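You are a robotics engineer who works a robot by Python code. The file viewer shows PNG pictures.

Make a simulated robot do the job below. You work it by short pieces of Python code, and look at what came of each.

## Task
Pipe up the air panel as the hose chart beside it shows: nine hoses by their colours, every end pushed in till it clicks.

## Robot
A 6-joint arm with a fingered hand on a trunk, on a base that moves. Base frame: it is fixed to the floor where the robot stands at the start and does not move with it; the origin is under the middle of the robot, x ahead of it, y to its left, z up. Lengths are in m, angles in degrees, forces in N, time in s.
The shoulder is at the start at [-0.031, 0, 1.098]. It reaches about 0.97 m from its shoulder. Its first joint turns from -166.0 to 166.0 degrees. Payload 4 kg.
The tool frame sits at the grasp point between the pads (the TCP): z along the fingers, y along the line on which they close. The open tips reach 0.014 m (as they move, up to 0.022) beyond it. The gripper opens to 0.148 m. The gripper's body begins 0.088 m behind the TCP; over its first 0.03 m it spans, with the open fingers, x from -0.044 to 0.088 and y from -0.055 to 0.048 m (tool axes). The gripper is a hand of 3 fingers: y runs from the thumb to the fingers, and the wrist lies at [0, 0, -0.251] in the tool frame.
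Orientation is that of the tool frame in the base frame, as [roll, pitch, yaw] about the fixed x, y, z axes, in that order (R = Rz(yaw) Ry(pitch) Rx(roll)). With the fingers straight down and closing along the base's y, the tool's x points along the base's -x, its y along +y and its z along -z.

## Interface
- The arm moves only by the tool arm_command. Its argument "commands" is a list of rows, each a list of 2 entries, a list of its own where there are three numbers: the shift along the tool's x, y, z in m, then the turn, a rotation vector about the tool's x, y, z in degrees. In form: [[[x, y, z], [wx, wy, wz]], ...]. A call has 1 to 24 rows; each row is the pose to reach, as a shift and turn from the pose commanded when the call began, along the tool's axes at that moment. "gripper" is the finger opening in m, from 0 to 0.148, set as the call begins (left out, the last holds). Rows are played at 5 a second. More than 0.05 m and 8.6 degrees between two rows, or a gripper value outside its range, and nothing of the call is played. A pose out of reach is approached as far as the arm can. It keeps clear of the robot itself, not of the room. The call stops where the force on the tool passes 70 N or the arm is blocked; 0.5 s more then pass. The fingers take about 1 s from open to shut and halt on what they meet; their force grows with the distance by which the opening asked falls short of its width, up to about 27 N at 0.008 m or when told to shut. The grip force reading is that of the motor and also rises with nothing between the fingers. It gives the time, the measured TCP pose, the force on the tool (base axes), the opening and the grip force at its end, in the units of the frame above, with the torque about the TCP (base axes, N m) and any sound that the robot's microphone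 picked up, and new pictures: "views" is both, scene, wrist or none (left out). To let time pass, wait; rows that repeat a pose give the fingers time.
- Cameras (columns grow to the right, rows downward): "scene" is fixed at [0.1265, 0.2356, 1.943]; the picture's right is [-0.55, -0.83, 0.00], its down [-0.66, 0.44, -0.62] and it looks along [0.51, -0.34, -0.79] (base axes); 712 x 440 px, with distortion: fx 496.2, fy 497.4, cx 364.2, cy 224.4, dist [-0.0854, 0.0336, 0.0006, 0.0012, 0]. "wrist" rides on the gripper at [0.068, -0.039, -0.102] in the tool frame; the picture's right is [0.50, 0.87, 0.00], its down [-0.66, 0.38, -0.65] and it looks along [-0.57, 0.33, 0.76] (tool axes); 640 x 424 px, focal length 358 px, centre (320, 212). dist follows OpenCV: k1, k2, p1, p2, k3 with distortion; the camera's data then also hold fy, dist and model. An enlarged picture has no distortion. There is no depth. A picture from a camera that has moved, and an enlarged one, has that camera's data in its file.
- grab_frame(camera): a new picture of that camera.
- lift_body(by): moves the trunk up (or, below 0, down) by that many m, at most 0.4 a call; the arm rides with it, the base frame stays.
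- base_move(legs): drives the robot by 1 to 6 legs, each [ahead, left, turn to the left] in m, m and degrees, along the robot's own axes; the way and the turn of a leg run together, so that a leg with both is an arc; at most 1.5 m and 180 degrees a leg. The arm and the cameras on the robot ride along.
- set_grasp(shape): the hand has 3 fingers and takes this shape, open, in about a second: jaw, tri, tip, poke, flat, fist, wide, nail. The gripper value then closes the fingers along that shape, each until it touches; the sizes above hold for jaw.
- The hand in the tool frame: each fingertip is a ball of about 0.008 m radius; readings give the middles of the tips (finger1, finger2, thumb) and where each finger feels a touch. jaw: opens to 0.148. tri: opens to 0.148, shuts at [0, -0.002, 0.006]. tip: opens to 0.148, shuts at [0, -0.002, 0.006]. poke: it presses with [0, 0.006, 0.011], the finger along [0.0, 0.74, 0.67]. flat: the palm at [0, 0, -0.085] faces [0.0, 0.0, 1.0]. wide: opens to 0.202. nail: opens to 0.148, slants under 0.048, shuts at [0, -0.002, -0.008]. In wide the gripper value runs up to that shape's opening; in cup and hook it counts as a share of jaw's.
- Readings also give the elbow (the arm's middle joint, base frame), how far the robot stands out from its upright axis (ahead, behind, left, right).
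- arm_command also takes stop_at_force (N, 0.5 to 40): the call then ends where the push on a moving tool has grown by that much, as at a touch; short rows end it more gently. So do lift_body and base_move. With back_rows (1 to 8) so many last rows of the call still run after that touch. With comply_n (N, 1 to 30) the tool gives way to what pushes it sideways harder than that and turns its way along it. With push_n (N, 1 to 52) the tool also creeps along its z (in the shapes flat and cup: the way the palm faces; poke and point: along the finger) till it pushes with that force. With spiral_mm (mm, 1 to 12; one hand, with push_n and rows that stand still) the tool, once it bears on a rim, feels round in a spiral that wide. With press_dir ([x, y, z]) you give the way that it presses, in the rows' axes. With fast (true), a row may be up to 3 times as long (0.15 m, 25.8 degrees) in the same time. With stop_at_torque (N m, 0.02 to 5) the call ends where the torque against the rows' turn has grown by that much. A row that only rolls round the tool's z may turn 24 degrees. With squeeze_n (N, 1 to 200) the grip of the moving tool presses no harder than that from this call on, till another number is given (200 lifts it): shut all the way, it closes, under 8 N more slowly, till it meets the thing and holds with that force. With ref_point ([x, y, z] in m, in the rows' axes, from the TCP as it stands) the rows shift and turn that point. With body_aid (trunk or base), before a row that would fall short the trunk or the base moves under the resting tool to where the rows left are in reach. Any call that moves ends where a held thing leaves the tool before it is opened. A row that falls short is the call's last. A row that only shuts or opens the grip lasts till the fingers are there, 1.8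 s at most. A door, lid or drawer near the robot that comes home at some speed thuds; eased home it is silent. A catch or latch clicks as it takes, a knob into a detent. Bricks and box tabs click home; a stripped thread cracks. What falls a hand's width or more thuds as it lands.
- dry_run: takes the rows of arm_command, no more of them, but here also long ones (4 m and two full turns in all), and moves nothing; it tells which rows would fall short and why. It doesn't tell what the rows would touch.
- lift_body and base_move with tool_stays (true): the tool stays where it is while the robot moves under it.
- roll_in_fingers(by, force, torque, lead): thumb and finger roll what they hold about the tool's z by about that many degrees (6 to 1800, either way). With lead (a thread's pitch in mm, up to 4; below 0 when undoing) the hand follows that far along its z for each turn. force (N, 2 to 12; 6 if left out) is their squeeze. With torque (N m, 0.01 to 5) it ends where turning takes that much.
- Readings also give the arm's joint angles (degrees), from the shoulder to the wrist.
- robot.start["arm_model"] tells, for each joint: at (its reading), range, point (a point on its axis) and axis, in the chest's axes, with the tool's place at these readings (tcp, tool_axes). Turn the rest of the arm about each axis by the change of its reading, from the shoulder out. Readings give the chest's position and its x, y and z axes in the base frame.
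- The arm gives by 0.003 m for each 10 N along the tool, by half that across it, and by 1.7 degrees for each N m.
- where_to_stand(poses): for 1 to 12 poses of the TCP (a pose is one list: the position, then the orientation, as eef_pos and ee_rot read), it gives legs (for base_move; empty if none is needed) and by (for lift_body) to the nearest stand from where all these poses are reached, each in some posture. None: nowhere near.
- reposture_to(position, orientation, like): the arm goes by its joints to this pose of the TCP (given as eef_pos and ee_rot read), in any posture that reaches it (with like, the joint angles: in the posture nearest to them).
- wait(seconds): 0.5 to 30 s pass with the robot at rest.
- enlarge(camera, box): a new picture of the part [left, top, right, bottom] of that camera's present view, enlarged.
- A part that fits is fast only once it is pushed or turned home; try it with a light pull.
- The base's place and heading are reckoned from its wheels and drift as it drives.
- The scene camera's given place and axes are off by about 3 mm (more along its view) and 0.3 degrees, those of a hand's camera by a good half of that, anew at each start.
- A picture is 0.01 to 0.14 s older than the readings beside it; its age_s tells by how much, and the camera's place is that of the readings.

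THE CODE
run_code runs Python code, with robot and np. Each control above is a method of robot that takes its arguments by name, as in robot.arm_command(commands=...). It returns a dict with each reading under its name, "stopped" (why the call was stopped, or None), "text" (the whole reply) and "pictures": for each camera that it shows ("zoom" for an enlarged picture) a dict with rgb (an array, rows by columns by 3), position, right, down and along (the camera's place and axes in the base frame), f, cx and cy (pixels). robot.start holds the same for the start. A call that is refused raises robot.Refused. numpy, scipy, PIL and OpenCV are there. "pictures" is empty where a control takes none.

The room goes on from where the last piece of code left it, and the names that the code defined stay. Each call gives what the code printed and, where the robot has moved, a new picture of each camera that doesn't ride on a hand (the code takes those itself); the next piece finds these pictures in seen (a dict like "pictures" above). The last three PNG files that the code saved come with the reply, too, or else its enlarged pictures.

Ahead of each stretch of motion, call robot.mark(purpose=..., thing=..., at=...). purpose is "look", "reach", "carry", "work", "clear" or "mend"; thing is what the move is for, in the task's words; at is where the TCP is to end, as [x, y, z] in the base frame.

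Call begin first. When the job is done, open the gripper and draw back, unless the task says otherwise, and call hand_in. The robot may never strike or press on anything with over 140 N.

Request:
begin()

```text
The code runs in /workdir/runs/start0.
clock: 0.0
eef_pos: [0.2443, -0.2438, 1.3707]
ee_rot: [-179.9, 0.0, -179.9]
ft_force: [0.4, 0.6, -0.5]
moment: [0.02, 0.02, 0.01]
gripper_width: 0.1478
grasp_force: 0.0
shape: jaw
fingertips: [[0.0704, 0.0407, 0.0051], [-0.0708, 0.041, 0.0056], [0.0, -0.0819, 0.0064]]
joint angles: [51.9, -3.5, 0.0, 67.9, 7.4, 110.0, -139.1]
elbow: [0.0373, -0.0124, 1.4669]
trunk travel left (down, up): [-0.25, 0.067]
robot x, y, heading: [0.0003, -0.0021, -0.2]
stands out: [0.327, 0.293, 0.351, 0.335]
chest position: [-0.0605, -0.0004, 1.1032]
chest axes: [[0.988, 0.0, -0.1542], [0.0, 1.0, 0.0], [0.1542, 0.0, 0.988]]
at 0 s; pictures: scene
```

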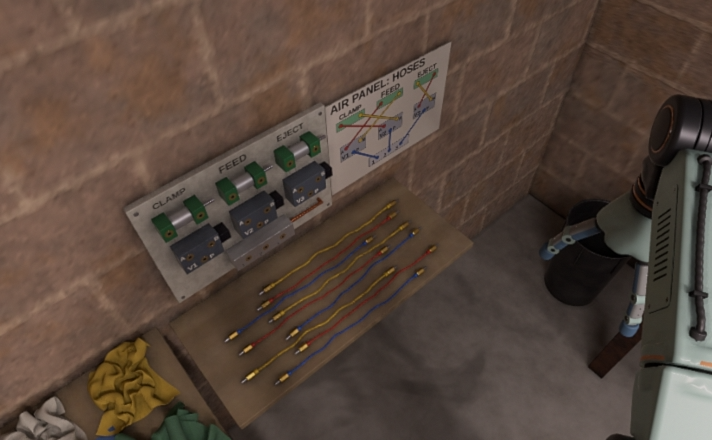

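```python
from PIL import Image
import cv2, json
print({k:v for k,v in robot.start.items() if k not in('pictures',)})
def save(p,name):
    Image.fromarray(np.asarray(p['rgb']).astype(np.uint8)).save(name)
Z={}
for n,b in [('chart',[320,35,460,195]),('panel',[120,95,345,305]),('hoses',[210,190,450,400])]:
    r=robot.enlarge(camera='scene',box=b)
    Z[n]=r['pictures']['zoom']
    print(r['text'],{k:v for k,v in Z[n].items() if k!='rgb'},Z[n]['rgb'].shape)
    save(Z[n],n+'.png')
print({k:v for k,v in robot.start['pictures']['scene'].items() if k!='rgb'})
```

```text
{'stopped': None, 'text': 'clock: 0.0\neef_pos: [0.2443, -0.2438, 1.3707]\nee_rot: [-179.9, 0.0, -179.9]\nft_force: [0.4, 0.6, -0.5]\nmoment: [0.02, 0.02, 0.01]\ngripper_width: 0.1478\ngrasp_force: 0.0\nshape: jaw\nfingertips: [[0.0704, 0.0407, 0.0051], [-0.0708, 0.041, 0.0056], [0.0, -0.0819, 0.0064]]\njoint angles: [51.9, -3.5, 0.0, 67.9, 7.4, 110.0, -139.1]\nelbow: [0.0373, -0.0124, 1.4669]\ntrunk travel left (down, up): [-0.25, 0.067]\nrobot x, y, heading: [0.0003, -0.0021, -0.2]\nstands out: [0.327, 0.293, 0.351, 0.335]\nchest position: [-0.0605, -0.0004, 1.1032]\nchest axes: [[0.988, 0.0, -0.1542], [0.0, 1.0, 0.0], [0.1542, 0.0, 0.988]]', 'clock': 0.0, 'eef_pos': [0.2443, -0.2438, 1.3707], 'ee_rot': [-179.9, 0.0, -179.9], 'ft_force': [0.4, 0.6, -0.5], 'moment': [0.02, 0.02, 0.01], 'gripper_width': 0.1478, 'grasp_force': 0.0, 'shape': 'jaw', 'fingertips': [[0.0704, 0.0407, 0.0051], [-0.0708, 0.041, 0.0056], [0.0, -0.0819, 0.0064]], 'joint angles': [51.9, -3.5, 0.0, 67.9, 7.4, 110.0, -139.1], 'elbow': [0.0373, -0.0124, 1.4669], 'trunk travel left (down, up)': [-0.25, 0.067], 'robot x, y, heading': [0.0003, -0.0021, -0.2], 'stands out': [0.327, 0.293, 0.351, 0.335], 'chest position': [-0.0605, -0.0004, 1.1032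], 'chest axes': [[0.988, 0.0, -0.1542], [0.0, 1.0, 0.0], [0.1542, 0.0, 0.988]], 'arm_model': {'at': [51.94, -3.53, 0.0, 67.9, 7.43, 109.96, -139.07], 'range': [[-164.0, 164.0], [-84.0, 118.0], [0.0, 0.0], [2.0, 147.0], [-164.0, 164.0], [-115.0, 115.0], [-172.0, 172.0]], 'point': [[0.03, 0.0, -0.1675], [0.03, 0.0, 0.0], [0.0257, 0.0054, 0.1121], [0.0392, -0.0117, 0.376], [0.0905, -0.0773, 0.4581], [0.2211, -0.2442, 0.5598], [0.232, -0.2442, 0.4906]], 'axis': [[0.0, 0.0, -1.0], [0.7874, 0.6164, 0.0], [0.0, 0.0, 0.0], [0.7874, 0.6164, 0.0], [0.5558, -0.71, 0.4325], [0.7463, 0.6553, 0.1166], [0.1545, -0.0001, -0.988]], 'slides': [False, False, False, False, False, False, False], 'tcp': [0.2599, -0.2442, 0.3121], 'tool_axes': [[-0.988, -0.0002, -0.1545], [-0.0002, 1.0, -0.0001], [0.1545, -0.0001, -0.988]]}}
2.72 times; it has an f, cx and cy of its own {'position': array([0.1265, 0.2356, 1.943 ]), 'right': array([-0.5528, -0.8333,  0.    ]), 'down': array([-0.6568,  0.4357, -0.6155]), 'along': array([ 0.5129, -0.3402, -0.7881]), 'f': 1351.4, 'cx': 284.7, 'cy': 522.3, 'age_s': 0.065} (443, 712, 3)
2.06 times; it has an f, cx and cy of its own {'position': array([0.1265, 0.2356, 1.943 ]), 'right': array([-0.5528, -0.8333,  0.    ]), 'down': array([-0.6568,  0.4357, -0.6155]), 'along': array([ 0.5129, -0.3402, -0.7881]), 'f': 1022.5, 'cx': 634.2, 'cy': 273.2, 'age_s': 0.065} (443, 712, 3)
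2.08 times; it has an f, cx and cy of its own {'position': array([0.1265, 0.2356, 1.943 ]), 'right': array([-0.5528, -0.8333,  0.    ]), 'down': array([-0.6568,  0.4357, -0.6155]), 'along': array([ 0.5129, -0.3402, -0.7881]), 'f': 1030.9, 'cx': 429.2, 'cy': 72.0, 'age_s': 0.065} (443, 712, 3)
{'position': array([0.1265, 0.2356, 1.943 ]), 'right': array([-0.5528, -0.8333,  0.    ]), 'down': array([-0.6568,  0.4357, -0.6155]), 'along': array([ 0.5129, -0.3402, -0.7881]), 'f': 496.2, 'cx': 364.2, 'cy': 224.4, 'fy': 497.4, 'dist': array([-0.0854,  0.0336,  0.0006,  0.0012,  0.    ]), 'model': 'radial', 'age_s': 0.065}
at 0 s; pictures: chart.png, panel.png, hoses.png
```

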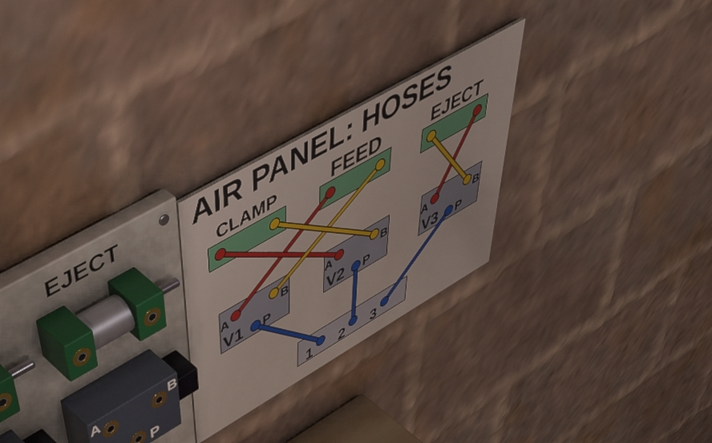

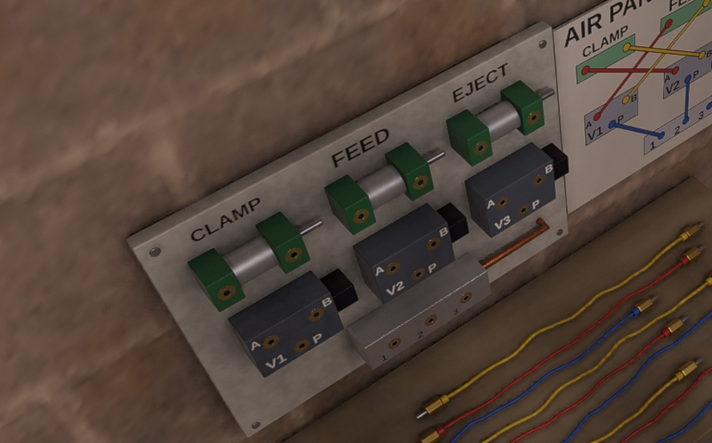

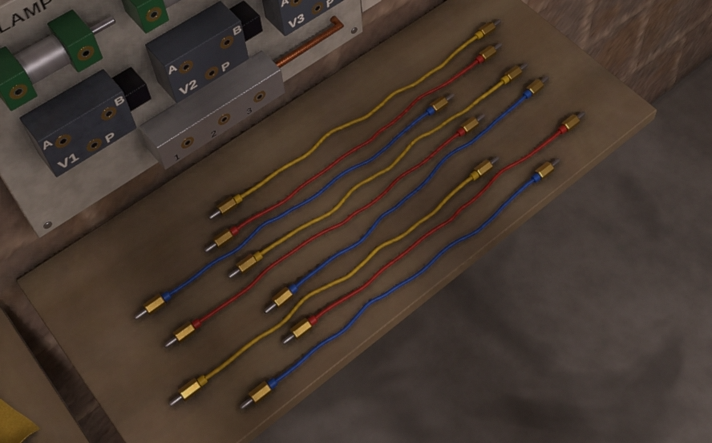

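```python
for n,b in [('a',[335,75,445,172]),('b',[150,190,270,280]),('c',[215,320,315,390])]:
    r=robot.enlarge(camera='scene',box=b)
    Z[n]=r['pictures']['zoom']
    print(r['text'],{k:v for k,v in Z[n].items() if k in('f','cx','cy')},Z[n]['rgb'].shape)
    save(Z[n],n+'.png')
```

```text
4.51 times; it has an f, cx and cy of its own {'f': 2237.0, 'cx': 238.7, 'cy': 678.5} (443, 712, 3)
4.85 times; it has an f, cx and cy of its own {'f': 2405.3, 'cx': 1113.4, 'cy': 169.3} (443, 712, 3)
6.13 times; it has an f, cx and cy of its own {'f': 3042.9, 'cx': 972.9, 'cy': -587.2} (443, 712, 3)
at 0 s; pictures: a.png, b.png, c.png
```

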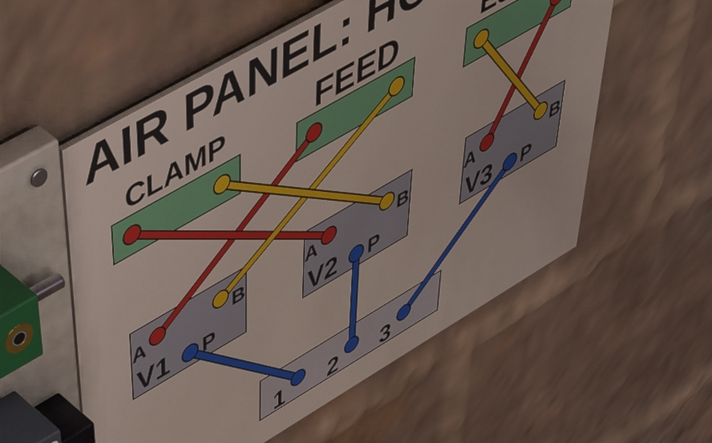

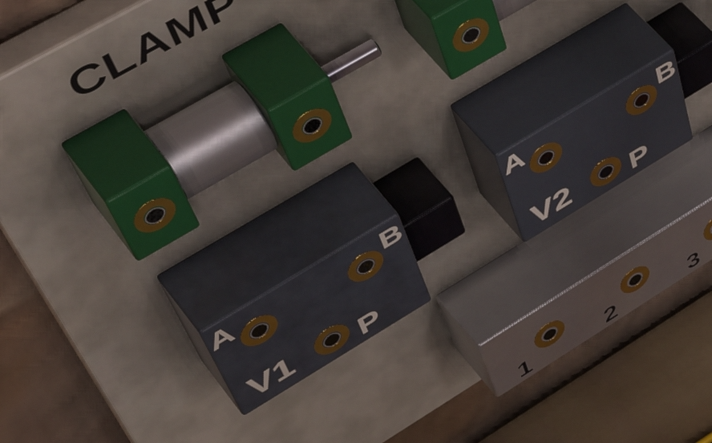

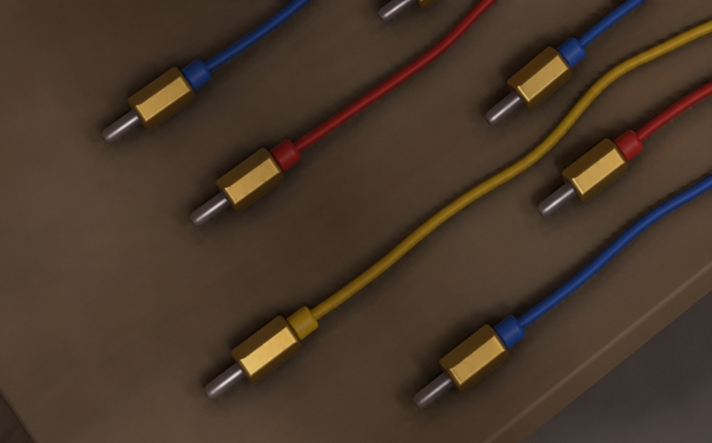

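```python
r=robot.grab_frame(camera='wrist')
W0=r['pictures']['wrist']; save(W0,'w.png'); print({k:v for k,v in W0.items() if k!='rgb'})
```

```text
{'position': array([ 0.1777, -0.2846,  1.4745]), 'right': array([-4.993e-01,  8.664e-01, -2.000e-04]), 'down': array([0.6553, 0.3778, 0.6541]), 'along': array([ 0.5668,  0.3264, -0.7564]), 'f': 357.7, 'cx': 320.0, 'cy': 212.0, 'age_s': 0.028}
at 0 s; pictures: w.png
```

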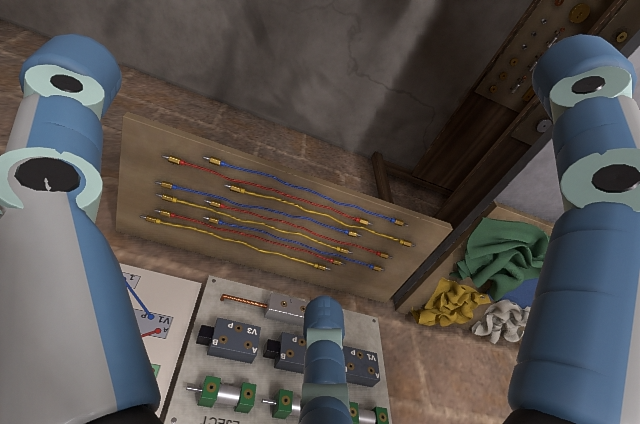

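```python
for n,b in [('w1',[130,130,280,240]),('w2',[290,185,430,285]),('w3',[170,270,400,424])]:
    r=robot.enlarge(camera='wrist',box=b)
    Z[n]=r['pictures']['zoom']
    print(r['text'],{k:v for k,v in Z[n].items() if k in('f','cx','cy')},Z[n]['rgb'].shape)
    save(Z[n],n+'.png')
```

```text
3.85 times; it has an f, cx and cy of its own {'f': 1378.6, 'cx': 763.3, 'cy': 316.1} (424, 640, 3)
4.24 times; it has an f, cx and cy of its own {'f': 1516.5, 'cx': 150.4, 'cy': 114.5} (424, 640, 3)
2.75 times; it has an f, cx and cy of its own {'f': 984.7, 'cx': 416.4, 'cy': -159.7} (424, 640, 3)
at 0 s; pictures: w1.png, w2.png, w3.png
```

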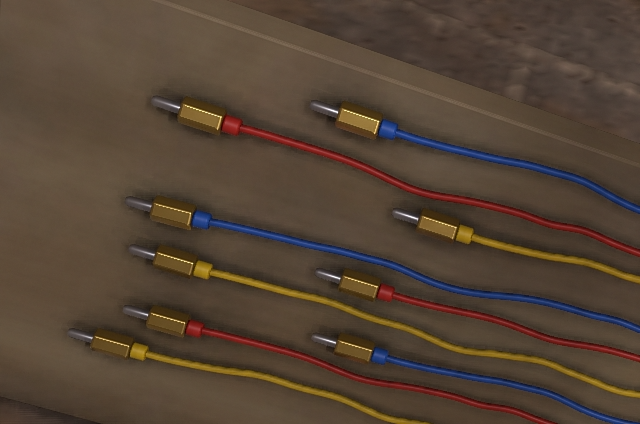

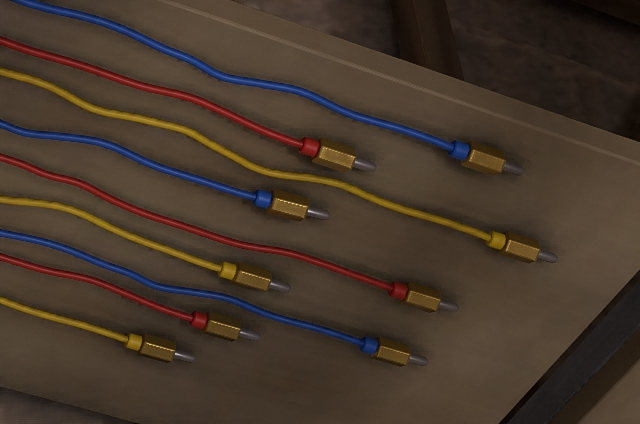

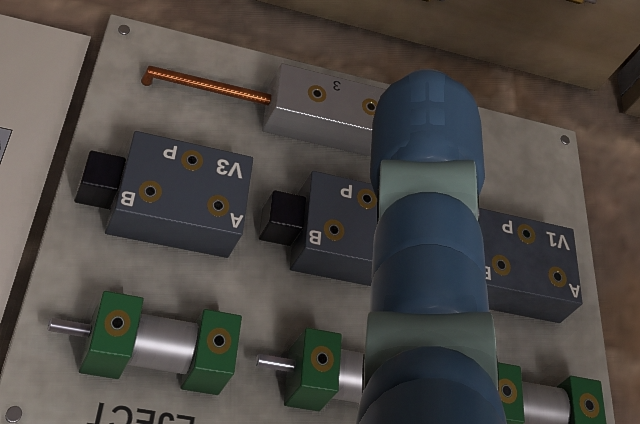

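```python
from scipy.spatial.transform import Rotation as Rot
from scipy.optimize import least_squares
np.set_printoptions(precision=4,suppress=True,linewidth=160)
def ray(p,u,v):
    if 'dist' in p and p.get('dist') is not None:
        K=np.array([[p['f'],0,p['cx']],[0,p.get('fy',p['f']),p['cy']],[0,0,1]])
        x,y=cv2.undistortPoints(np.array([[[u,v]]],float),K,np.array(p['dist']))[0,0]
    else:
        x,y=(u-p['cx'])/p['f'],(v-p['cy'])/p['f']
    d=np.array(p['along'])+x*np.array(p['right'])+y*np.array(p['down'])
    return np.array(p['position'],float),d/np.linalg.norm(d)
def proj(p,X):
    X=np.asarray(X,float); d=X-np.array(p['position'])
    c=np.stack([d@np.array(p['right']),d@np.array(p['down']),d@np.array(p['along'])],-1)
    if 'dist' in p and p.get('dist') is not None:
        K=np.array([[p['f'],0,p['cx']],[0,p.get('fy',p['f']),p['cy']],[0,0,1]])
        o=cv2.projectPoints(c.reshape(-1,3),np.zeros(3),np.zeros(3),K,np.array(p['dist']))[0].reshape(-1,2)
        return o[0] if X.ndim==1 else o
    return np.stack([p['cx']+p['f']*c[...,0]/c[...,2],p['cy']+p['f']*c[...,1]/c[...,2]],-1)
def tri(rs):
    A=np.zeros((3,3));b=np.zeros(3)
    for o,d in rs:
        M=np.eye(3)-np.outer(d,d);A+=M;b+=M@o
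    X=np.linalg.solve(A,b)
    return X,[np.linalg.norm(np.cross(X-o,d)) for o,d in rs]
sp={'CL':(226,293),'CR':(294,255),'FL':(361,216),'FR':(420,182),'EL':(481,148),'ER':(534,117),
'1A':(270,341),'1B':(316,315),'1P':(302,345),'2A':(393,268),'2B':(433,244),'2P':(419,274),'3A':(503,202),'3B':(539,180),'3P':(523,210),'M1':(394,343),'M2':(431,320),'M3':(466,297)}
wp={'ER':(118,323),'EL':(219,341),'FR':(322,358),'CR':(507,391),'CL':(589,405),'3B':(150,191),'3A':(218,205),'3P':(192,160),'2B':(334,230),'2P':(367,198),'1A':(557,277),'1B':(501,265),'1P':(526,234),'M3':(317,93),'M2':(371,106)}
P0={}
for k in wp:
    X,e=tri([ray(Z['panel'],*sp[k]),ray(Z['w3'],*wp[k])]);P0[k]=X;print(k,X,np.round(e,4))
# fittings (brass centre)
sL=[(228,203),(221,240),(153,305),(246,264),(182,333),(281,297),(189,390),(300,329),(259,394)]
sR=[(486,29),(488,52),(440,103),(512,73),(470,124),(535,86),(484,167),(571,122),(545,170)]
wL=[(158,349),(224,328),(395,353),(254,279),(424,298),(289,207),(523,249),(336,157),(487,159)]
wR=[(112,344),(168,321),(355,348),(175,261),(359,286),(172,213),(439,226),(201,115),(359,119)]
F0={}
for i in range(9):
    a,e=tri([ray(Z['hoses'],*sL[i]),ray(Z['w2'],*wL[i])]);b,e2=tri([ray(Z['hoses'],*sR[i]),ray(Z['w1'],*wR[i])])
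    F0[i]=(a,b);print(i,'YRBYRBYRB'[i],a,b,np.round([e[0],e2[0]],4),np.linalg.norm(a-b))
```

```text
ER [ 0.8553 -0.1204  1.1881] [0.0027 0.0027]
EL [ 0.8462 -0.0517  1.1883] [0.0034 0.0034]
FR [0.8385 0.0225 1.1874] [0.0033 0.0033]
CR [0.8184 0.1648 1.189 ] [0.0039 0.0039]
CL [0.8113 0.2345 1.1883] [0.0041 0.0041]
3B [ 0.8553 -0.1183  1.0924] [0.0031 0.0031]
3A [ 0.848  -0.0675  1.0929] [0.0031 0.0031]
3P [ 0.852  -0.0923  1.0606] [0.0034 0.0034]
2B [0.8373 0.0249 1.0928] [0.0037 0.0037]
2P [0.8328 0.0497 1.0617] [0.0033 0.0033]
1A [0.8137 0.219  1.0935] [0.0038 0.0038]
1B [0.8188 0.1675 1.0934] [0.0042 0.0042]
1P [0.8156 0.1926 1.0623] [0.0039 0.0039]
M3 [0.8398 0.0009 0.9751] [0.0031 0.0031]
M2 [0.8331 0.0502 0.975 ] [0.0034 0.0034]
0 Y [0.8014 0.0817 0.8581] [ 0.8598 -0.3462  0.8502] [0.0019 0.0027] 0.4319167844429438
1 R [0.7658 0.1099 0.8534] [ 0.8216 -0.3218  0.8538] [0.0043 0.0017] 0.4353323116779538
2 B [0.7311 0.2127 0.856 ] [ 0.7852 -0.2183  0.8555] [0.0035 0.0016] 0.4344308950232251
3 Y [0.7186 0.1006 0.8559] [ 0.7773 -0.3301  0.8493] [0.0033 0.0021] 0.43472936083929986
4 R [0.6832 0.1997 0.8537] [ 0.7366 -0.2322  0.8554] [0.0035 0.0022] 0.43525245817525776
5 B [0.6596 0.0865 0.8545] [ 0.7402 -0.3403  0.8533] [0.0031 0.0018] 0.43429967223229715
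6 Y [0.6177 0.2217 0.857 ] [ 0.6721 -0.2083  0.8563] [0.0035 0.0015] 0.43342480930179866
7 R [0.6136 0.0874 0.855 ] [ 0.6678 -0.3435  0.8534] [0.0034 0.0018] 0.43434385144361476
8 B [0.5731 0.1607 0.8548] [ 0.628  -0.2705  0.8538] [0.0036 0.0019] 0.43465716262384874
at 0 s; pictures: none, as the robot has not moved
```

```python
for n,c,b in [('h1','scene',[525,170,712,350]),('h2','wrist',[0,20,200,220]),('h3','wrist',[300,0,640,330])]:
    r=robot.enlarge(camera=c,box=b)
    Z[n]=r['pictures']['zoom']
    a=Z[n]['rgb'].astype(float)/255
    Image.fromarray((255*a**0.65).astype(np.uint8)).save(n+'.png')
print([m for m in dir(robot) if not m.startswith('_')])
```

```text
['Refused', 'start']
at 0 s; pictures: h1.png, h2.png, h3.png
```

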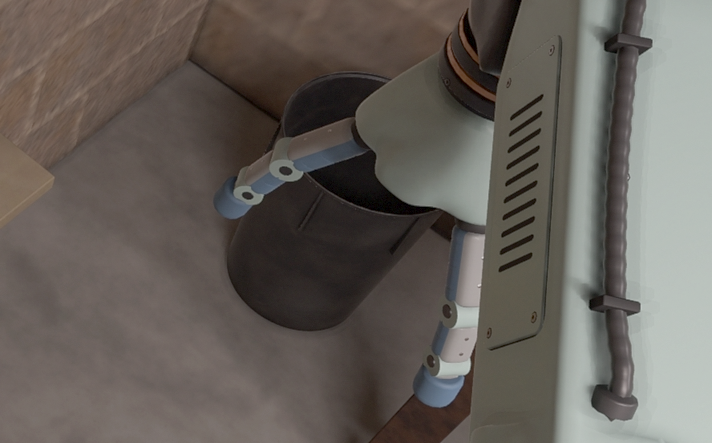

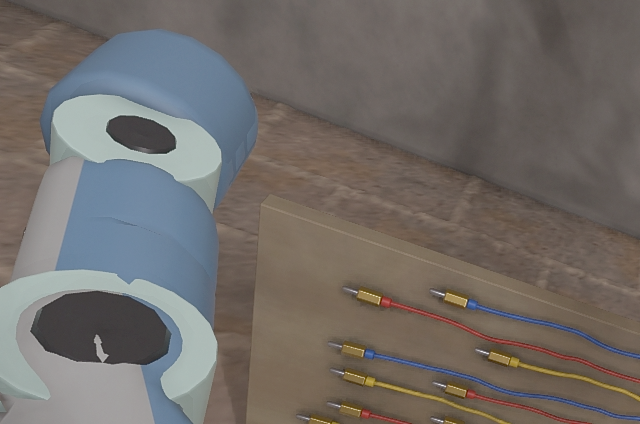

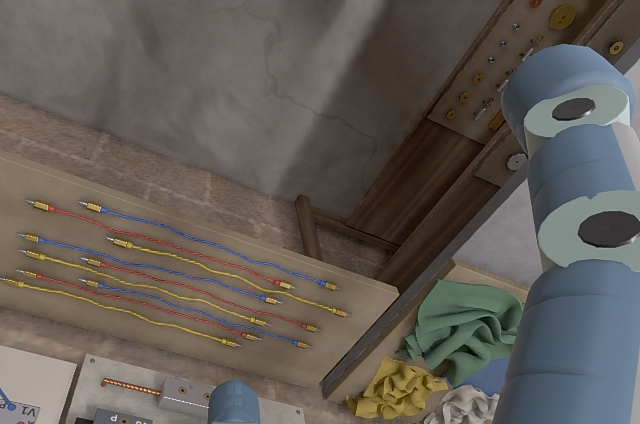

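```python
pts=np.array(list(P0.values()))
c=pts.mean(0); _,_,Vt=np.linalg.svd(pts-c); print('normal',Vt[2],'res',(pts-c)@Vt[2])
ang=np.arctan2(abs(Vt[2][1]),abs(Vt[2][0])); print(np.degrees(ang))
N=np.array([np.cos(ang),np.sin(ang),0]);L=np.array([-N[1],N[0],0]);U=np.array([0,0,1.])
B=np.stack([N,L,U])
for k,v in P0.items(): print(k,B@v)
for i,(a,b) in F0.items(): print(i,B@a,B@b)
S0=robot.start['pictures']['scene']
def onplane(p,u,v,nrm,d):
    o,r=ray(p,u,v); return o+r*(d-o@nrm)/(r@nrm)
print('shelf')
for uv in [(472,243),(243,428),(170,322),(398,179)]: print(B@onplane(S0,*uv,U,0.848))
for uv in [(127,113),(452,224),(391,303),(116,232)]: print(B@onplane(W0,*uv,U,0.848))
print('screws')
for a,b in [((543,44),(14,413)),((560,232),(124,30)),((256,425),(565,140))]:
    X,e=tri([ray(Z['panel'],*a),ray(Z['w3'],*b)]);print(B@X,e)
print('manifold corners')
npl=(pts@N).mean()
for uv in [(479,345),(497,395)]: print(B@onplane(Z['b'],*uv,N,npl))
for uv in [(280,63),(271,104)]: print(B@onplane(Z['w3'],*uv,N,npl))
print('valve corners')
for uv in [(200,332),(243,414),(430,298),(398,213)]: print(B@onplane(Z['b'],*uv,N,npl))
def Rgrip(a,phi,roll=0):
    # fitting axis a (horizontal, to the stem), tool z phi below it, thumb on top
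    a=np.array(a,float);a/=np.linalg.norm(a); p=np.radians(phi)
    z=np.cos(p)*a-np.sin(p)*U; y=-np.sin(p)*a-np.cos(p)*U; x=np.cross(y,z)
    R=np.stack([x,y,z],1)
    return Rot.from_rotvec(np.radians(roll)*a).as_matrix()@R
def eul(R): return Rot.from_matrix(R).as_euler('xyz',degrees=True)
def pose(p,R): return [float(v) for v in list(p)+list(eul(R))]
ps=[pose(F0[0][0],Rgrip(L,38)),pose(F0[0][1],Rgrip(-L,38)),pose(F0[8][0],Rgrip(L,38)),pose(F0[8][1],Rgrip(-L,38)),pose(F0[2][0],Rgrip(L,38)),pose(F0[7][1],Rgrip(-L,38)),
 pose(P0['CL'],Rgrip(N,38)),pose(P0['ER'],Rgrip(N,38)),pose(P0['M2'],Rgrip(N,38)),pose(P0['1P']-0.1*N,Rgrip(N,38))]
print(robot.where_to_stand(poses=ps))
```

```text
normal [-0.9923 -0.1242  0.0025] res [ 0.0001  0.0006 -0.001   0.0012 -0.0004 -0.0004  0.0005 -0.0005 -0.0004  0.0009 -0.0011  0.0002  0.0002 -0.0002  0.0003]
7.135427517135155
ER [ 0.8337 -0.2257  1.1881]
EL [ 0.8332 -0.1564  1.1883]
FR [ 0.8348 -0.0819  1.1874]
CR [0.8326 0.0619 1.189 ]
CL [0.8342 0.1319 1.1883]
3B [ 0.8339 -0.2237  1.0924]
3A [ 0.8331 -0.1723  1.0929]
3P [ 0.834  -0.1974  1.0606]
2B [ 0.8339 -0.0793  1.0928]
2P [ 0.8325 -0.0541  1.0617]
1A [0.8346 0.1162 1.0935]
1B [0.8333 0.0645 1.0934]
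1P [0.8332 0.0898 1.0623]
M3 [ 0.8334 -0.1034  0.9751]
M2 [ 0.8329 -0.0537  0.975 ]
0 [ 0.8054 -0.0185  0.8581] [ 0.8102 -0.4503  0.8502]
1 [0.7735 0.0139 0.8534] [ 0.7752 -0.4214  0.8538]
2 [0.7519 0.1202 0.856 ] [ 0.752  -0.3142  0.8555]
3 [0.7255 0.0105 0.8559] [ 0.7303 -0.4241  0.8493]
4 [0.7027 0.1133 0.8537] [ 0.7021 -0.3219  0.8554]
5 [0.6652 0.0039 0.8545] [ 0.6922 -0.4296  0.8533]
6 [0.6405 0.1432 0.857 ] [ 0.6411 -0.2902  0.8563]
7 [0.6197 0.0105 0.855 ] [ 0.6199 -0.4238  0.8534]
8 [0.5886 0.0883 0.8548] [ 0.5896 -0.3464  0.8538]
shelf
[ 0.5626 -0.5207  0.848 ]
[0.5531 0.22   0.848 ]
[0.8847 0.2217 0.848 ]
[ 0.8682 -0.5299  0.848 ]
[ 0.5549 -0.5217  0.848 ]
[0.5531 0.2102 0.848 ]
[0.8878 0.2382 0.848 ]
[ 0.8923 -0.5271  0.848 ]
screws
[ 0.8734 -0.2729  1.2364] [np.float64(0.0027037085594600273), np.float64(0.0027037085594598673)]
[ 0.8711 -0.2713  0.9313] [np.float64(0.0033241337525630405), np.float64(0.0033241337525630904)]
[0.871  0.1646 0.9323] [np.float64(0.004377417613174908), np.float64(0.004377417613174876)]
manifold corners
[0.8335 0.0312 0.9926]
[0.8335 0.0315 0.9492]
[ 0.8335 -0.141   0.957 ]
[ 0.8335 -0.1442  0.9992]
valve corners
[0.8335 0.1389 1.1072]
[0.8335 0.1391 1.0433]
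[0.8335 0.0447 1.0441]
[0.8335 0.0442 1.108 ]
{'stopped': None, 'text': 'legs: [[0.3, -0.075, 0.0]]\nby: 0.0', 'legs': [[0.3, -0.075, 0.0]], 'by': 0.0, 'pictures': {}}
at 0 s; pictures: scene
```

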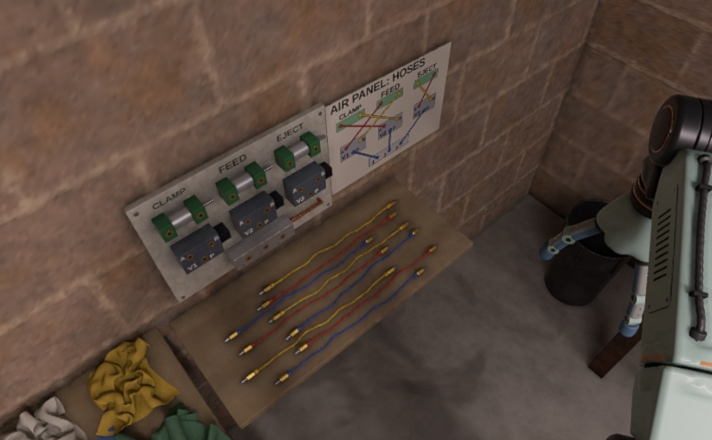

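```python
AM=robot.start['arm_model']
JI=[0,1,3,4,5,6]
q0=np.array(AM['at'])[JI]; JP=np.array(AM['point'])[JI]; JA=np.array(AM['axis'])[JI]; JA/=np.linalg.norm(JA,axis=1)[:,None]
RNG=np.array(AM['range'])[JI]
T0p=np.array(AM['tcp']); T0R=Rot.from_matrix(np.array(AM['tool_axes']).T).as_matrix()
CH0=(np.array(robot.start['chest position']),Rot.from_matrix(np.array(robot.start['chest axes']).T).as_matrix())
def fk(q,ch):
    R=np.eye(3);t=np.zeros(3);pts=[]
    for i in range(6):
        pts.append(R@JP[i]+t)
        Ri=Rot.from_rotvec(np.radians(q[i]-q0[i])*JA[i]).as_matrix()
        t=t+R@(JP[i]-Ri@JP[i]);R=R@Ri
    cp,cR=ch
    return cp+cR@(R@T0p+t),cR@R@T0R,[cp+cR@p for p in pts]
print(fk(q0,CH0))
def ik(p,R,ch,qi):
    def f(q):
        a,b,_=fk(q,ch); return np.r_[(a-p)*5,Rot.from_matrix(b@R.T).as_rotvec()]
    s=least_squares(f,np.array(qi,float),method='lm'); return s.x,np.abs(s.fun).max()
print('table edge')
for zt in (0.75,0.8,0.85):
  print(zt,[B@onplane(W0,*uv,U,zt) for uv in [(396,308),(490,195),(620,35)]],[B@onplane(S0,*uv,U,zt) for uv in [(157,330),(228,438)]])
print('floor',[B@onplane(W0,*uv,U,0) for uv in [(377,153),(410,170),(510,20),(100,82),(330,148)]])
print('bin',[B@onplane(S0,*uv,U,0) for uv in [(575,303),(530,194),(597,375)]])
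def chest(dx,dy,h):
    Rz=Rot.from_euler('z',h,degrees=True).as_matrix(); return (np.array([dx,dy,0])+Rz@CH0[0],Rz@CH0[1])
def n2b(n,l,z): return B.T@np.array([n,l,z])
def path(ch,keys,qi):
    q=np.array(qi,float);out=[]
    p,R,_=fk(q,ch)
    for p2,R2 in keys:
        rv=Rot.from_matrix(R2@R.T).as_rotvec(); qs=[]
        for s in np.linspace(0,1,9)[1:]:
            q,e=ik(p+(p2-p)*s,Rot.from_rotvec(rv*s).as_matrix()@R,ch,q);qs.append(q)
        qs=np.array(qs)
        out.append((q.copy(),e,np.abs(qs[:,4]).min()));p,R=p2,R2
    return out
for (ns,ls) in [(0.28,-0.15),(0.28,-0.3),(0.28,-0.42)]:
    b=n2b(ns,ls,0);ch=chest(b[0],b[1],7)
    print('stand',ns,ls,b)
    keys=[(F0[8][0],Rgrip(L,38)),(P0['M2'],Rgrip(N,38)),(F0[8][1],Rgrip(-L,38)),(P0['3P'],Rgrip(N,38)),(F0[0][1],Rgrip(-L,38)),(P0['1B'],Rgrip(N,38)),(F0[0][0],Rgrip(L,38)),(P0['ER'],Rgrip(N,38)),(P0['CL'],Rgrip(N,38))]
    for q,e,m in path(ch,keys,q0): print(np.round(q),round(e,4),round(m))
```

```text
(array([ 0.2444, -0.2446,  1.3715]), array([[-1.    , -0.0002,  0.0003],
       [-0.0002,  1.    , -0.0001],
       [-0.0003, -0.0001, -1.    ]]), [array([-0.0567, -0.0004,  0.9331]), array([-0.0309, -0.0004,  1.0986]), array([ 0.0362, -0.0121,  1.4687]), array([ 0.0996, -0.0777,  1.5419]), array([ 0.2443, -0.2446,  1.6222]), array([ 0.2444, -0.2446,  1.5522])])
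table edge
0.75 [array([1.0236, 0.3541, 0.75  ]), array([0.4956, 0.3188, 0.75  ]), array([0.0959, 0.2866, 0.75  ])] [array([0.9514, 0.2603, 0.75  ]), array([0.592 , 0.2596, 0.75  ])]
0.8 [array([0.9627, 0.3087, 0.8   ]), array([0.4711, 0.2758, 0.8   ]), array([0.099 , 0.2458, 0.8   ])] [array([0.918 , 0.2585, 0.8   ]), array([0.5736, 0.2578, 0.8   ])]
0.85 [array([0.9018, 0.2632, 0.85  ]), array([0.4467, 0.2328, 0.85  ]), array([0.1021, 0.205 , 0.85  ])] [array([0.8846, 0.2567, 0.85  ]), array([0.5553, 0.2561, 0.85  ])]
floor [array([ 0.868 ,  0.2959, -0.    ]), array([0.8904, 0.4935, 0.    ]), array([0.1713, 0.475 , 0.    ]), array([ 1.0134, -0.9276,  0.    ]), array([0.93  , 0.0783, 0.    ])]
bin [array([ 0.3513, -1.1969,  0.    ]), array([ 0.89  , -1.5653,  0.    ]), array([ 0.093 , -0.9847,  0.    ])]
stand 0.28 -0.15 [ 0.2965 -0.1141  0.    ]
[ -7.  33. 134.  93.  51.   5.] 0.0 51
[-15.  18. 125. 209.  26. -20.] 0.0 26
[ -0.  33. 134. 273.  52.  -5.] 0.0 34
[  7.   6. 124. 149.  12.  27.] 0.0 12
[ 10.  49.  86. 289.  53. -45.] 0.0 15
[-31.  11. 112. 271.  27. -75.] 0.0 27
[ 7. 47. 89. 62. 64. 39.] 0.0 13
[ 12.  -4. 113.  45.  15. 130.] 0.0 15
[-39.  10.  96. -63.  38. 259.] 0.0 11
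stand 0.28 -0.3 [ 0.3151 -0.2629  0.    ]
[-29.  36. 125. 111.  44.  11.] 0.0 44
[-33.  25. 113. 245.  32. -44.] 0.0 30
[-24.  35. 128. 297.  59.  -7.] 0.0 41
[-16.   8. 122. 236.  17. -47.] 0.0 17
[ -5.  49.  88. 297.  62. -39.] 0.0 26
[-46.  24.  93. 285.  40. -82.] 0.0 40
[-9. 48. 89. 71. 54. 44.] 0.0 13
[-12.  -4. 113. 135. -15.  50.] 0.0 4
[-52.  27.  71. 120. -52.  78.] 0.0 20
stand 0.28 -0.42 [ 0.33  -0.382  0.   ]
[-42.  42. 111. 116.  36.  20.] 0.0 36
[-44.  34.  97. 266.  38. -59.] 0.0 27
[-38.  40. 116. 312.  67. -11.] 0.0 47
[-32.  14. 113. 262.  27. -65.] 0.0 27
[-17.  51.  82. 304.  71. -38.] 0.0 36
[-54.  38.  69. 294.  50. -92.] 0.0 50
[-20.  51.  81.  73.  48.  53.] 0.0 10
[-30.   3. 105. 118. -29.  74.] 0.0 4
[-58.  52.  28. 127. -69.  64.] 0.0 34
at 0 s; pictures: none, as the robot has not moved
```

```python
def chest_sh(sh,pitch,h):
    R=Rot.from_euler('xyz',[0,pitch,h],degrees=True).as_matrix(); return (sh-R@np.array([0.03,0,0]),R)
def rowk(i,e): return (F0[i][e],Rgrip(L if e==0 else -L,38))
def portk(k,d=0.03): return (P0[k]-d*N,Rgrip(N,38))
for zs,pitch in [(0.95,18),(0.86,25)]:
  for (ns,ls) in [(0.25,-0.1),(0.2,-0.12),(0.22,-0.2)]:
    ch=chest_sh(n2b(ns,ls,zs),pitch,7)
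    print('shoulder',ns,ls,zs)
    keys=[rowk(8,0),portk('M2',0.08),portk('M2'),rowk(8,1),portk('3P',0.08),rowk(0,1),portk('1B'),rowk(0,0),portk('ER'),portk('CL'),rowk(2,0),portk('M3',0.08)]
    for q,e,m in path(ch,keys,[0,10,110,60,50,0]): print(np.round(q),round(e,4),round(m))
```

```text
shoulder 0.25 -0.1 0.95
[  2.  -1. 136.  69.  58.  33.] 0.0 51
[-11. -20. 133. 257.  11. -72.] 0.0 6
[ -9. -13. 125. 260.   9. -77.] 0.0 9
[  9.  -0. 135. 285.  51. -36.] 0.0 19
[  25.  -24.  122.  421.   27. -247.] 0.0 5
[ 16.  27.  85. 299.  54. -66.] 0.0 4
[ -34.  -14.  107.  300.   37. -113.] 0.0 37
[  13.   24.   88.  416.   77. -310.] 0.0 11
[  30.  -18.   95.  402.   44. -224.] 0.0 44
[ -47.   -8.   86.  304.   56. -120.] 0.0 34
[  -3.   16.  103.  423.   61. -309.] 0.0 16
[   1.  -21.  134.  525.    3. -345.] 0.0 3
shoulder 0.2 -0.12 0.95
[ -2.   4. 126.  68.  57.  39.] 0.0 51
[-13. -13. 124. 264.  13. -79.] 0.0 5
[-12.  -6. 116. 274.  11. -90.] 0.0 11
[  5.   4. 126. 290.  55. -40.] 0.0 20
[  17.  -18.  115.  410.   21. -234.] 0.0 9
[ 13.  33.  72. 303.  60. -71.] 0.0 9
[ -32.   -6.   97.  303.   37. -117.] 0.0 37
[  10.   30.   76.  416.   78. -303.] 0.0 12
[  22.  -12.   87.  392.   41. -213.] 0.0 41
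[ -44.    1.   75.  308.   55. -126.] 0.0 35
[  -5.   22.   92.  421.   62. -303.] 0.0 18
[  -4.  -14.  125.  423.   -4. -242.] 0.0 4
shoulder 0.22 -0.2 0.95
[-15.   4. 128.  76.  47.  41.] 0.0 47
[-29. -11. 124. 269.  27. -78.] 0.0 9
[-25.  -5. 115. 273.  24. -84.] 0.0 24
[ -9.   3. 129. 296.  64. -33.] 0.0 34
[  -1.  -23.  120.  357.   13. -177.] 0.0 13
[  5.  28.  82. 301.  64. -62.] 0.0 14
[ -44.   -0.   92.  296.   47. -107.] 0.0 47
[   2.   26.   83.  418.   69. -302.] 0.0 11
[   6.  -18.   93.  370.   35. -190.] 0.0 33
[ -54.    8.   67.  302.   63. -120.] 0.0 35
[ -14.   22.   93.  423.   54. -299.] 0.0 15
[ -20.  -14.  126.  626.   19. -438.] 0.0 7
shoulder 0.25 -0.1 0.86
[  2. -20. 131.  61.  66.  50.] 0.0 52
[-16. -34. 123. -49.  21. 231.] 0.0 12
[-13. -26. 116. -42.  19. 224.] 0.0 19
[ 11. -19. 130. -63.  54. 304.] 0.0 25
[ 37. -32. 109.  56.  45. 124.] 0.0 21
[ 19.  13.  81. -52.  57. 282.] 0.0 18
[-46. -20.  93. -60.  54. 238.] 0.0 49
[15. 11. 84. 56. 85. 58.] 0.0 25
[ 46. -20.  77.  52.  64. 138.] 0.0 64
[-63.  -8.  67. -64.  75. 232.] 0.0 50
[-4.  1. 99. 57. 66. 63.] 0.0 31
[  1. -35. 124.   4.  14. 176.] 0.0 14
shoulder 0.2 -0.12 0.86
[ -2. -14. 122.  61.  63.  54.] 0.0 52
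[-18. -25. 115. -52.  22. 234.] 0.0 12
[-15. -18. 107. -45.  21. 226.] 0.0 21
[  5. -13. 122. -61.  60. 304.] 0.0 28
[ 24. -27. 103.  42.  36. 138.] 0.0 21
[ 15.  20.  68. -50.  64. 279.] 0.0 21
[-42. -12.  83. -56.  52. 233.] 0.0 52
[11. 18. 71. 56. 85. 65.] 0.0 26
[ 32. -15.  68.  38.  58. 150.] 0.0 58
[-57.   1.  52. -59.  73. 225.] 0.0 51
[-6.  8. 87. 55. 67. 68.] 0.0 32
[ -5. -27. 116. -18.  15. 199.] 0.0 14
shoulder 0.22 -0.2 0.86
[-19. -14. 124.  62.  49.  62.] 0.0 49
[-38. -22. 114. -72.  39. 257.] 0.0 8
[-32. -16. 106. -67.  34. 250.] 0.0 34
[-11. -15. 125. -59.  73. 313.] 0.0 44
[ -1. -32. 107.  -2.  28. 182.] 0.0 28
[  6.  14.  77. -54.  69. 288.] 0.0 27
[-55.  -5.  78. -65.  62. 242.] 0.0 62
[ 2. 13. 79. 55. 76. 67.] 0.0 23
[ 10. -22.  75.  12.  51. 170.] 0.0 48
[-66.  12.  41. -65.  80. 227.] 0.0 51
[-17.   8.  89.  54.  58.  74.] 0.0 27
[-27. -26. 117. -64.  29. 247.] 0.0 10
at 0 s; pictures: none, as the robot has not moved
```

```python
def Rg(a,phi,top='thumb',roll=0):
    R=Rgrip(a,phi,roll)
    return R if top=='thumb' else R@Rot.from_euler('z',-120,degrees=True).as_matrix()
lay={'CL':(0.132,1.188),'CR':(0.062,1.188),'FL':(-0.012,1.188),'FR':(-0.082,1.188),'EL':(-0.156,1.188),'ER':(-0.226,1.188),
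'1A':(0.116,1.093),'1B':(0.0645,1.093),'1P':(0.090,1.062),'2A':(-0.028,1.093),'2B':(-0.0795,1.093),'2P':(-0.054,1.062),'3A':(-0.172,1.093),'3B':(-0.224,1.093),'3P':(-0.198,1.062),'M1':(-0.004,0.975),'M2':(-0.054,0.975),'M3':(-0.104,0.975)}
PORT={k:n2b(0.8335,*v) for k,v in lay.items()}
def ev(ch,phi=36):
    o={}
    for e,top,qi in [(1,'thumb',[0,0,110,-60,55,-60]),(0,'f1',[0,0,110,60,55,-60])]:
        Q=[];M=[];E=[]
        for i,k in [(8,'M1'),(8,'M3'),(0,'3B'),(2,'CL'),(6,'1P'),(7,'ER'),(4,'3P')]:
            Rp=Rg(L if e==0 else -L,phi,top)
            q,er=ik(F0[i][e],Rp,ch,qi)
            res=path(ch,[(F0[i][e]+[0,0,0.06],Rp),(PORT[k]-0.11*N,Rg(N,phi,top)),(PORT[k]-0.02*N,Rg(N,phi,top))],q)
            Q+=[q]+[x[0] for x in res];M+=[x[2] for x in res];E+=[er]+[x[1] for x in res]
        Q=np.array(Q);print(' ',top,'min',np.round(Q.min(0)),'max',np.round(Q.max(0)),'minJ6',round(min(M)),'err',round(max(E),4))
for zs,pitch in [(0.92,20),(0.86,25)]:
  for (ns,ls) in [(0.3,-0.27),(0.24,-0.27),(0.3,-0.35),(0.24,-0.35)]:
    print(ns,ls,zs);ev(chest_sh(n2b(ns,ls,zs),pitch,15))
```

```text
0.3 -0.27 0.92
  thumb min [ -73.  -44.   62.  -87.   21. -166.] max [  6.  13. 139. -11.  88. -26.] minJ6 21 err 0.0
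  f1 min [ -73.  -44.   62.  -72.  -70. -200.] max [  3.  12. 137. 276.  83. 138.] minJ6 2 err 0.0
0.24 -0.27 0.92
  thumb min [ -65.  -35.   49.  -87.   19. -170.] max [  7.  21. 129.  -7.  87. -31.] minJ6 19 err 0.0
  f1 min [ -65.  -35.   49.  -69.  -63. -206.] max [  3.  20. 128. 279.  78. 131.] minJ6 5 err 0.0
0.3 -0.35 0.92
  thumb min [ -74.  -37.   36.  -85.   35. -133.] max [ -4.  26. 134. -45.  96. -20.] minJ6 35 err 0.0
  f1 min [ -74.  -37.   36.  -72.  -74. -199.] max [ -7.  26. 132. 278.  87. 143.] minJ6 3 err 0.0
0.24 -0.35 0.92
  thumb min [ -68.  -30.   12.  -86.   31. -142.] max [ -3.  37. 123. -36.  95. -26.] minJ6 31 err 0.021
  f1 min [ -68.  -30.   12.  -69.  -68. -206.] max [ -6.  37. 121. 281.  83. 137.] minJ6 4 err 0.021
0.3 -0.27 0.86
  thumb min [ -83.  -49.   44.  -82.   31. -169.] max [  7.  12. 135. -10.  98. -32.] minJ6 31 err 0.0
  f1 min [-83. -49.  44. -82.  31. -66.] max [  3.  12. 133.  74.  94. 159.] minJ6 8 err 0.0
0.24 -0.27 0.86
  thumb min [ -74.  -40.   12.  -81.   28. -173.] max [  7.  27. 126.  -5.  95. -38.] minJ6 28 err 0.0009
  f1 min [-74. -40.  12. -81.  28. -64.] max [  4.  27. 124.  70.  88. 154.] minJ6 9 err 0.0009
0.3 -0.35 0.86
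  thumb min [ -83.  -40.   12.  -82.   47. -134.] max [ -4.  32. 130. -47. 106. -24.] minJ6 47 err 0.0359
  f1 min [-83. -40.  12. -82.  24. -59.] max [ -8.  32. 128.  74.  96. 161.] minJ6 7 err 0.0359
0.24 -0.35 0.86
  thumb min [ -76.  -35.   12.  -81.   41. -144.] max [ -3.  32. 120. -40. 104. -31.] minJ6 41 err 0.0847
  f1 min [-76. -35.  12. -81.  31. -57.] max [ -6.  32. 118.  68.  91. 155.] minJ6 7 err 0.0847
at 0 s; pictures: none, as the robot has not moved
```

```python
robot.mark(purpose='reach',thing='blue hose',at=[0.244,-0.244,1.16])
r=robot.lift_body(by=-0.21)
print(r['text'])
st=r
r2=robot.grab_frame(camera='scene');print({k:v for k,v in r2['pictures']['scene'].items() if k!='rgb'})
```

```text
clock: 2.7
eef_pos: [0.2441, -0.2443, 1.3101]
ee_rot: [-179.9, 0.0, -179.9]
ft_force: [-0.2, 0.2, 1.1]
moment: [0.0, 0.0, -0.01]
gripper_width: 0.1478
grasp_force: 0.0
shape: jaw
fingertips: [[0.0704, 0.0407, 0.0051], [-0.0708, 0.041, 0.0056], [0.0, -0.0819, 0.0064]]
joint angles: [53.3, -3.8, 0.0, 67.1, 9.0, 110.1, -139.8]
elbow: [0.0393, -0.0098, 1.4069]
trunk travel left (down, up): [-0.188, 0.129]
robot x, y, heading: [0.0003, -0.0021, -0.2]
stands out: [0.328, 0.311, 0.351, 0.336]
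chest position: [-0.0668, -0.0, 1.0428]
chest axes: [[0.9831, 0.0, -0.183], [0.0, 1.0, 0.0], [0.183, 0.0, 0.9831]]
stops so far: 1
stopped: the arm was blocked (the scanner: something stands in the trunk's way); the commanded pose is now the measured one
{'position': array([0.1265, 0.2356, 1.943 ]), 'right': array([-0.5528, -0.8333,  0.    ]), 'down': array([-0.6568,  0.4357, -0.6155]), 'along': array([ 0.5129, -0.3402, -0.7881]), 'f': 496.2, 'cx': 364.2, 'cy': 224.4, 'fy': 497.4, 'dist': array([-0.0854,  0.0336,  0.0006,  0.0012,  0.    ]), 'model': 'radial', 'age_s': 0.04}
at 3 s; pictures: scene
```

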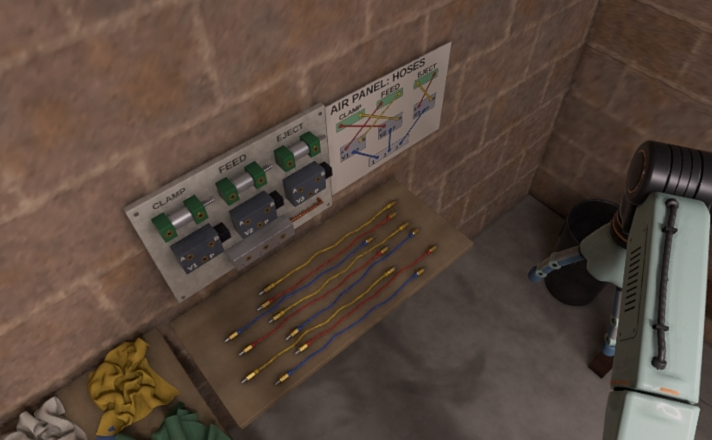

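```python
def gam(p,name,g=0.65):
    a=p['rgb'].astype(float)/255
    Image.fromarray((255*a**g).astype(np.uint8)).save(name)
r=robot.enlarge(camera='scene',box=[440,240,712,440]);gam(r['pictures']['zoom'],'s1.png',0.55)
W1=robot.grab_frame(camera='wrist')['pictures']['wrist'];gam(W1,'w.png',0.6)
r=robot.enlarge(camera='wrist',box=[400,0,640,240]);gam(r['pictures']['zoom'],'s2.png',0.55)
for z in (0,0.3,0.45,0.75): print(z,B@onplane(S0,597,375,U,z),B@onplane(S0,588,362,U,z),B@onplane(S0,640,340,U,z))
```

```text
0 [ 0.093  -0.9847  0.    ] [ 0.1506 -1.0043  0.    ] [ 0.0559 -1.2599  0.    ]
0.3 [ 0.1025 -0.799   0.3   ] [ 0.1513 -0.8155  0.3   ] [ 0.0711 -1.0317  0.3   ]
0.45 [ 0.1073 -0.7062  0.45  ] [ 0.1516 -0.7212  0.45  ] [ 0.0788 -0.9176  0.45  ]
0.75 [ 0.1168 -0.5205  0.75  ] [ 0.1522 -0.5324  0.75  ] [ 0.094  -0.6894  0.75  ]
at 3 s; pictures: s1.png, w.png, s2.png
```

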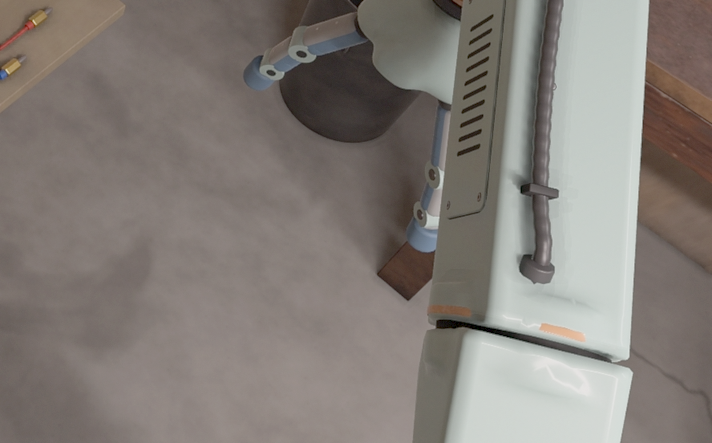

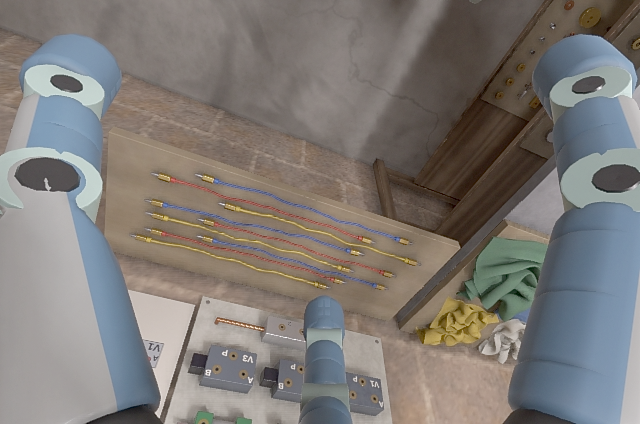

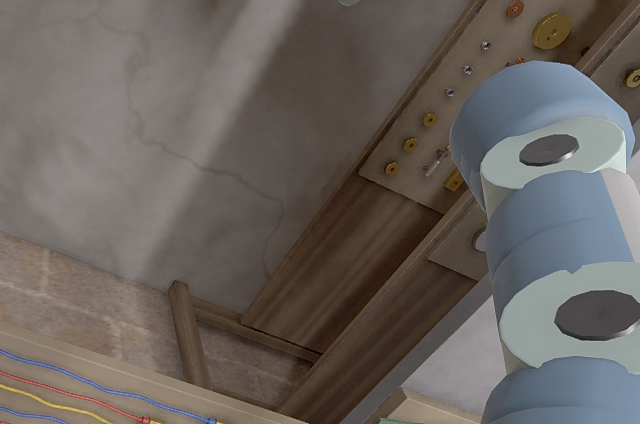

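```python
robot.mark(purpose='reach',thing='blue hose',at=[0.59,-0.49,1.31])
r=robot.base_move(legs=[[0.35,-0.245,0]])
print(r['text']);st=r
print({k:v for k,v in r['pictures']['scene'].items() if k!='rgb'})
W2=robot.grab_frame(camera='wrist')['pictures']['wrist'];gam(W2,'w.png',0.7)
```

```text
clock: 6.0
eef_pos: [0.5973, -0.4901, 1.3095]
ee_rot: [-180.0, 0.0, -179.5]
ft_force: [0.4, -0.4, 0.5]
moment: [-0.03, -0.01, 0.0]
gripper_width: 0.1478
grasp_force: 0.0
shape: jaw
fingertips: [[0.0704, 0.0407, 0.0051], [-0.0708, 0.041, 0.0056], [0.0, -0.0819, 0.0064]]
joint angles: [53.3, -3.9, 0.0, 67.3, 9.0, 110.0, -139.7]
elbow: [0.3907, -0.2529, 1.4058]
trunk travel left (down, up): [-0.189, 0.128]
robot x, y, heading: [0.3496, -0.2442, 0.4]
stands out: [0.327, 0.311, 0.351, 0.335]
chest position: [0.283, -0.2486, 1.0433]
chest axes: [[0.9831, 0.0081, -0.1828], [-0.0082, 1.0, -0.0001], [0.1827, 0.0016, 0.9832]]
stops so far: 1
{'position': array([0.1265, 0.2356, 1.943 ]), 'right': array([-0.5528, -0.8333,  0.    ]), 'down': array([-0.6568,  0.4357, -0.6155]), 'along': array([ 0.5129, -0.3402, -0.7881]), 'f': 496.2, 'cx': 364.2, 'cy': 224.4, 'fy': 497.4, 'dist': array([-0.0854,  0.0336,  0.0006,  0.0012,  0.    ]), 'model': 'radial', 'age_s': 0.034}
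at 6 s; pictures: scene, w.png
```

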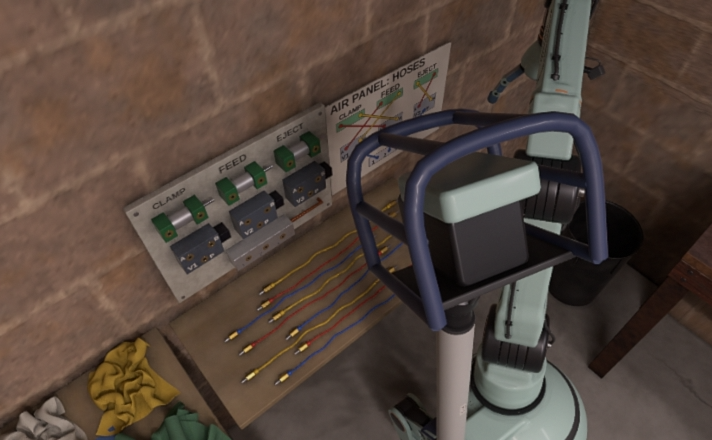

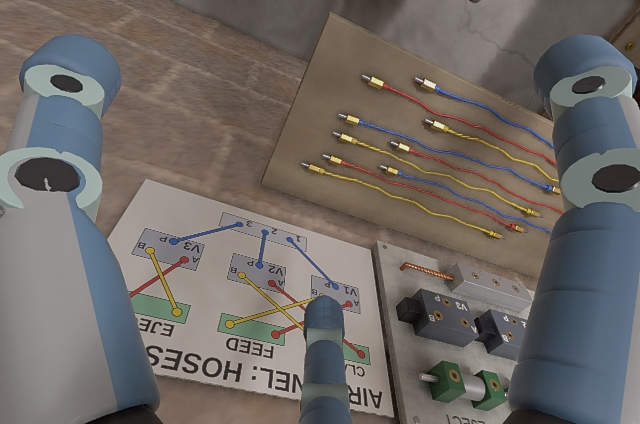

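```python
robot.mark(purpose='reach',thing='blue hose',at=[0.597,-0.49,1.16])
r=robot.lift_body(by=-0.15)
print(r['text']);st=r
W3=robot.grab_frame(camera='wrist')['pictures']['wrist'];gam(W3,'w.png',0.7)
```

```text
clock: 8.3
eef_pos: [0.5971, -0.4904, 1.159]
ee_rot: [-180.0, 0.1, -179.5]
ft_force: [0.6, -0.3, -0.7]
moment: [0.01, -0.03, 0.03]
gripper_width: 0.1478
grasp_force: 0.1
shape: jaw
fingertips: [[0.0704, 0.0407, 0.0051], [-0.0708, 0.041, 0.0056], [0.0, -0.0819, 0.0064]]
joint angles: [62.2, -7.3, 0.0, 68.6, 13.2, 111.5, -146.6]
elbow: [0.4164, -0.2387, 1.25]
trunk travel left (down, up): [-0.039, 0.278]
robot x, y, heading: [0.3498, -0.2444, 0.4]
stands out: [0.327, 0.313, 0.351, 0.335]
chest position: [0.3035, -0.2485, 0.8904]
chest axes: [[0.9709, 0.008, -0.2393], [-0.0082, 1.0, -0.0001], [0.2393, 0.002, 0.9709]]
stops so far: 1
at 8 s; pictures: scene, w.png
```

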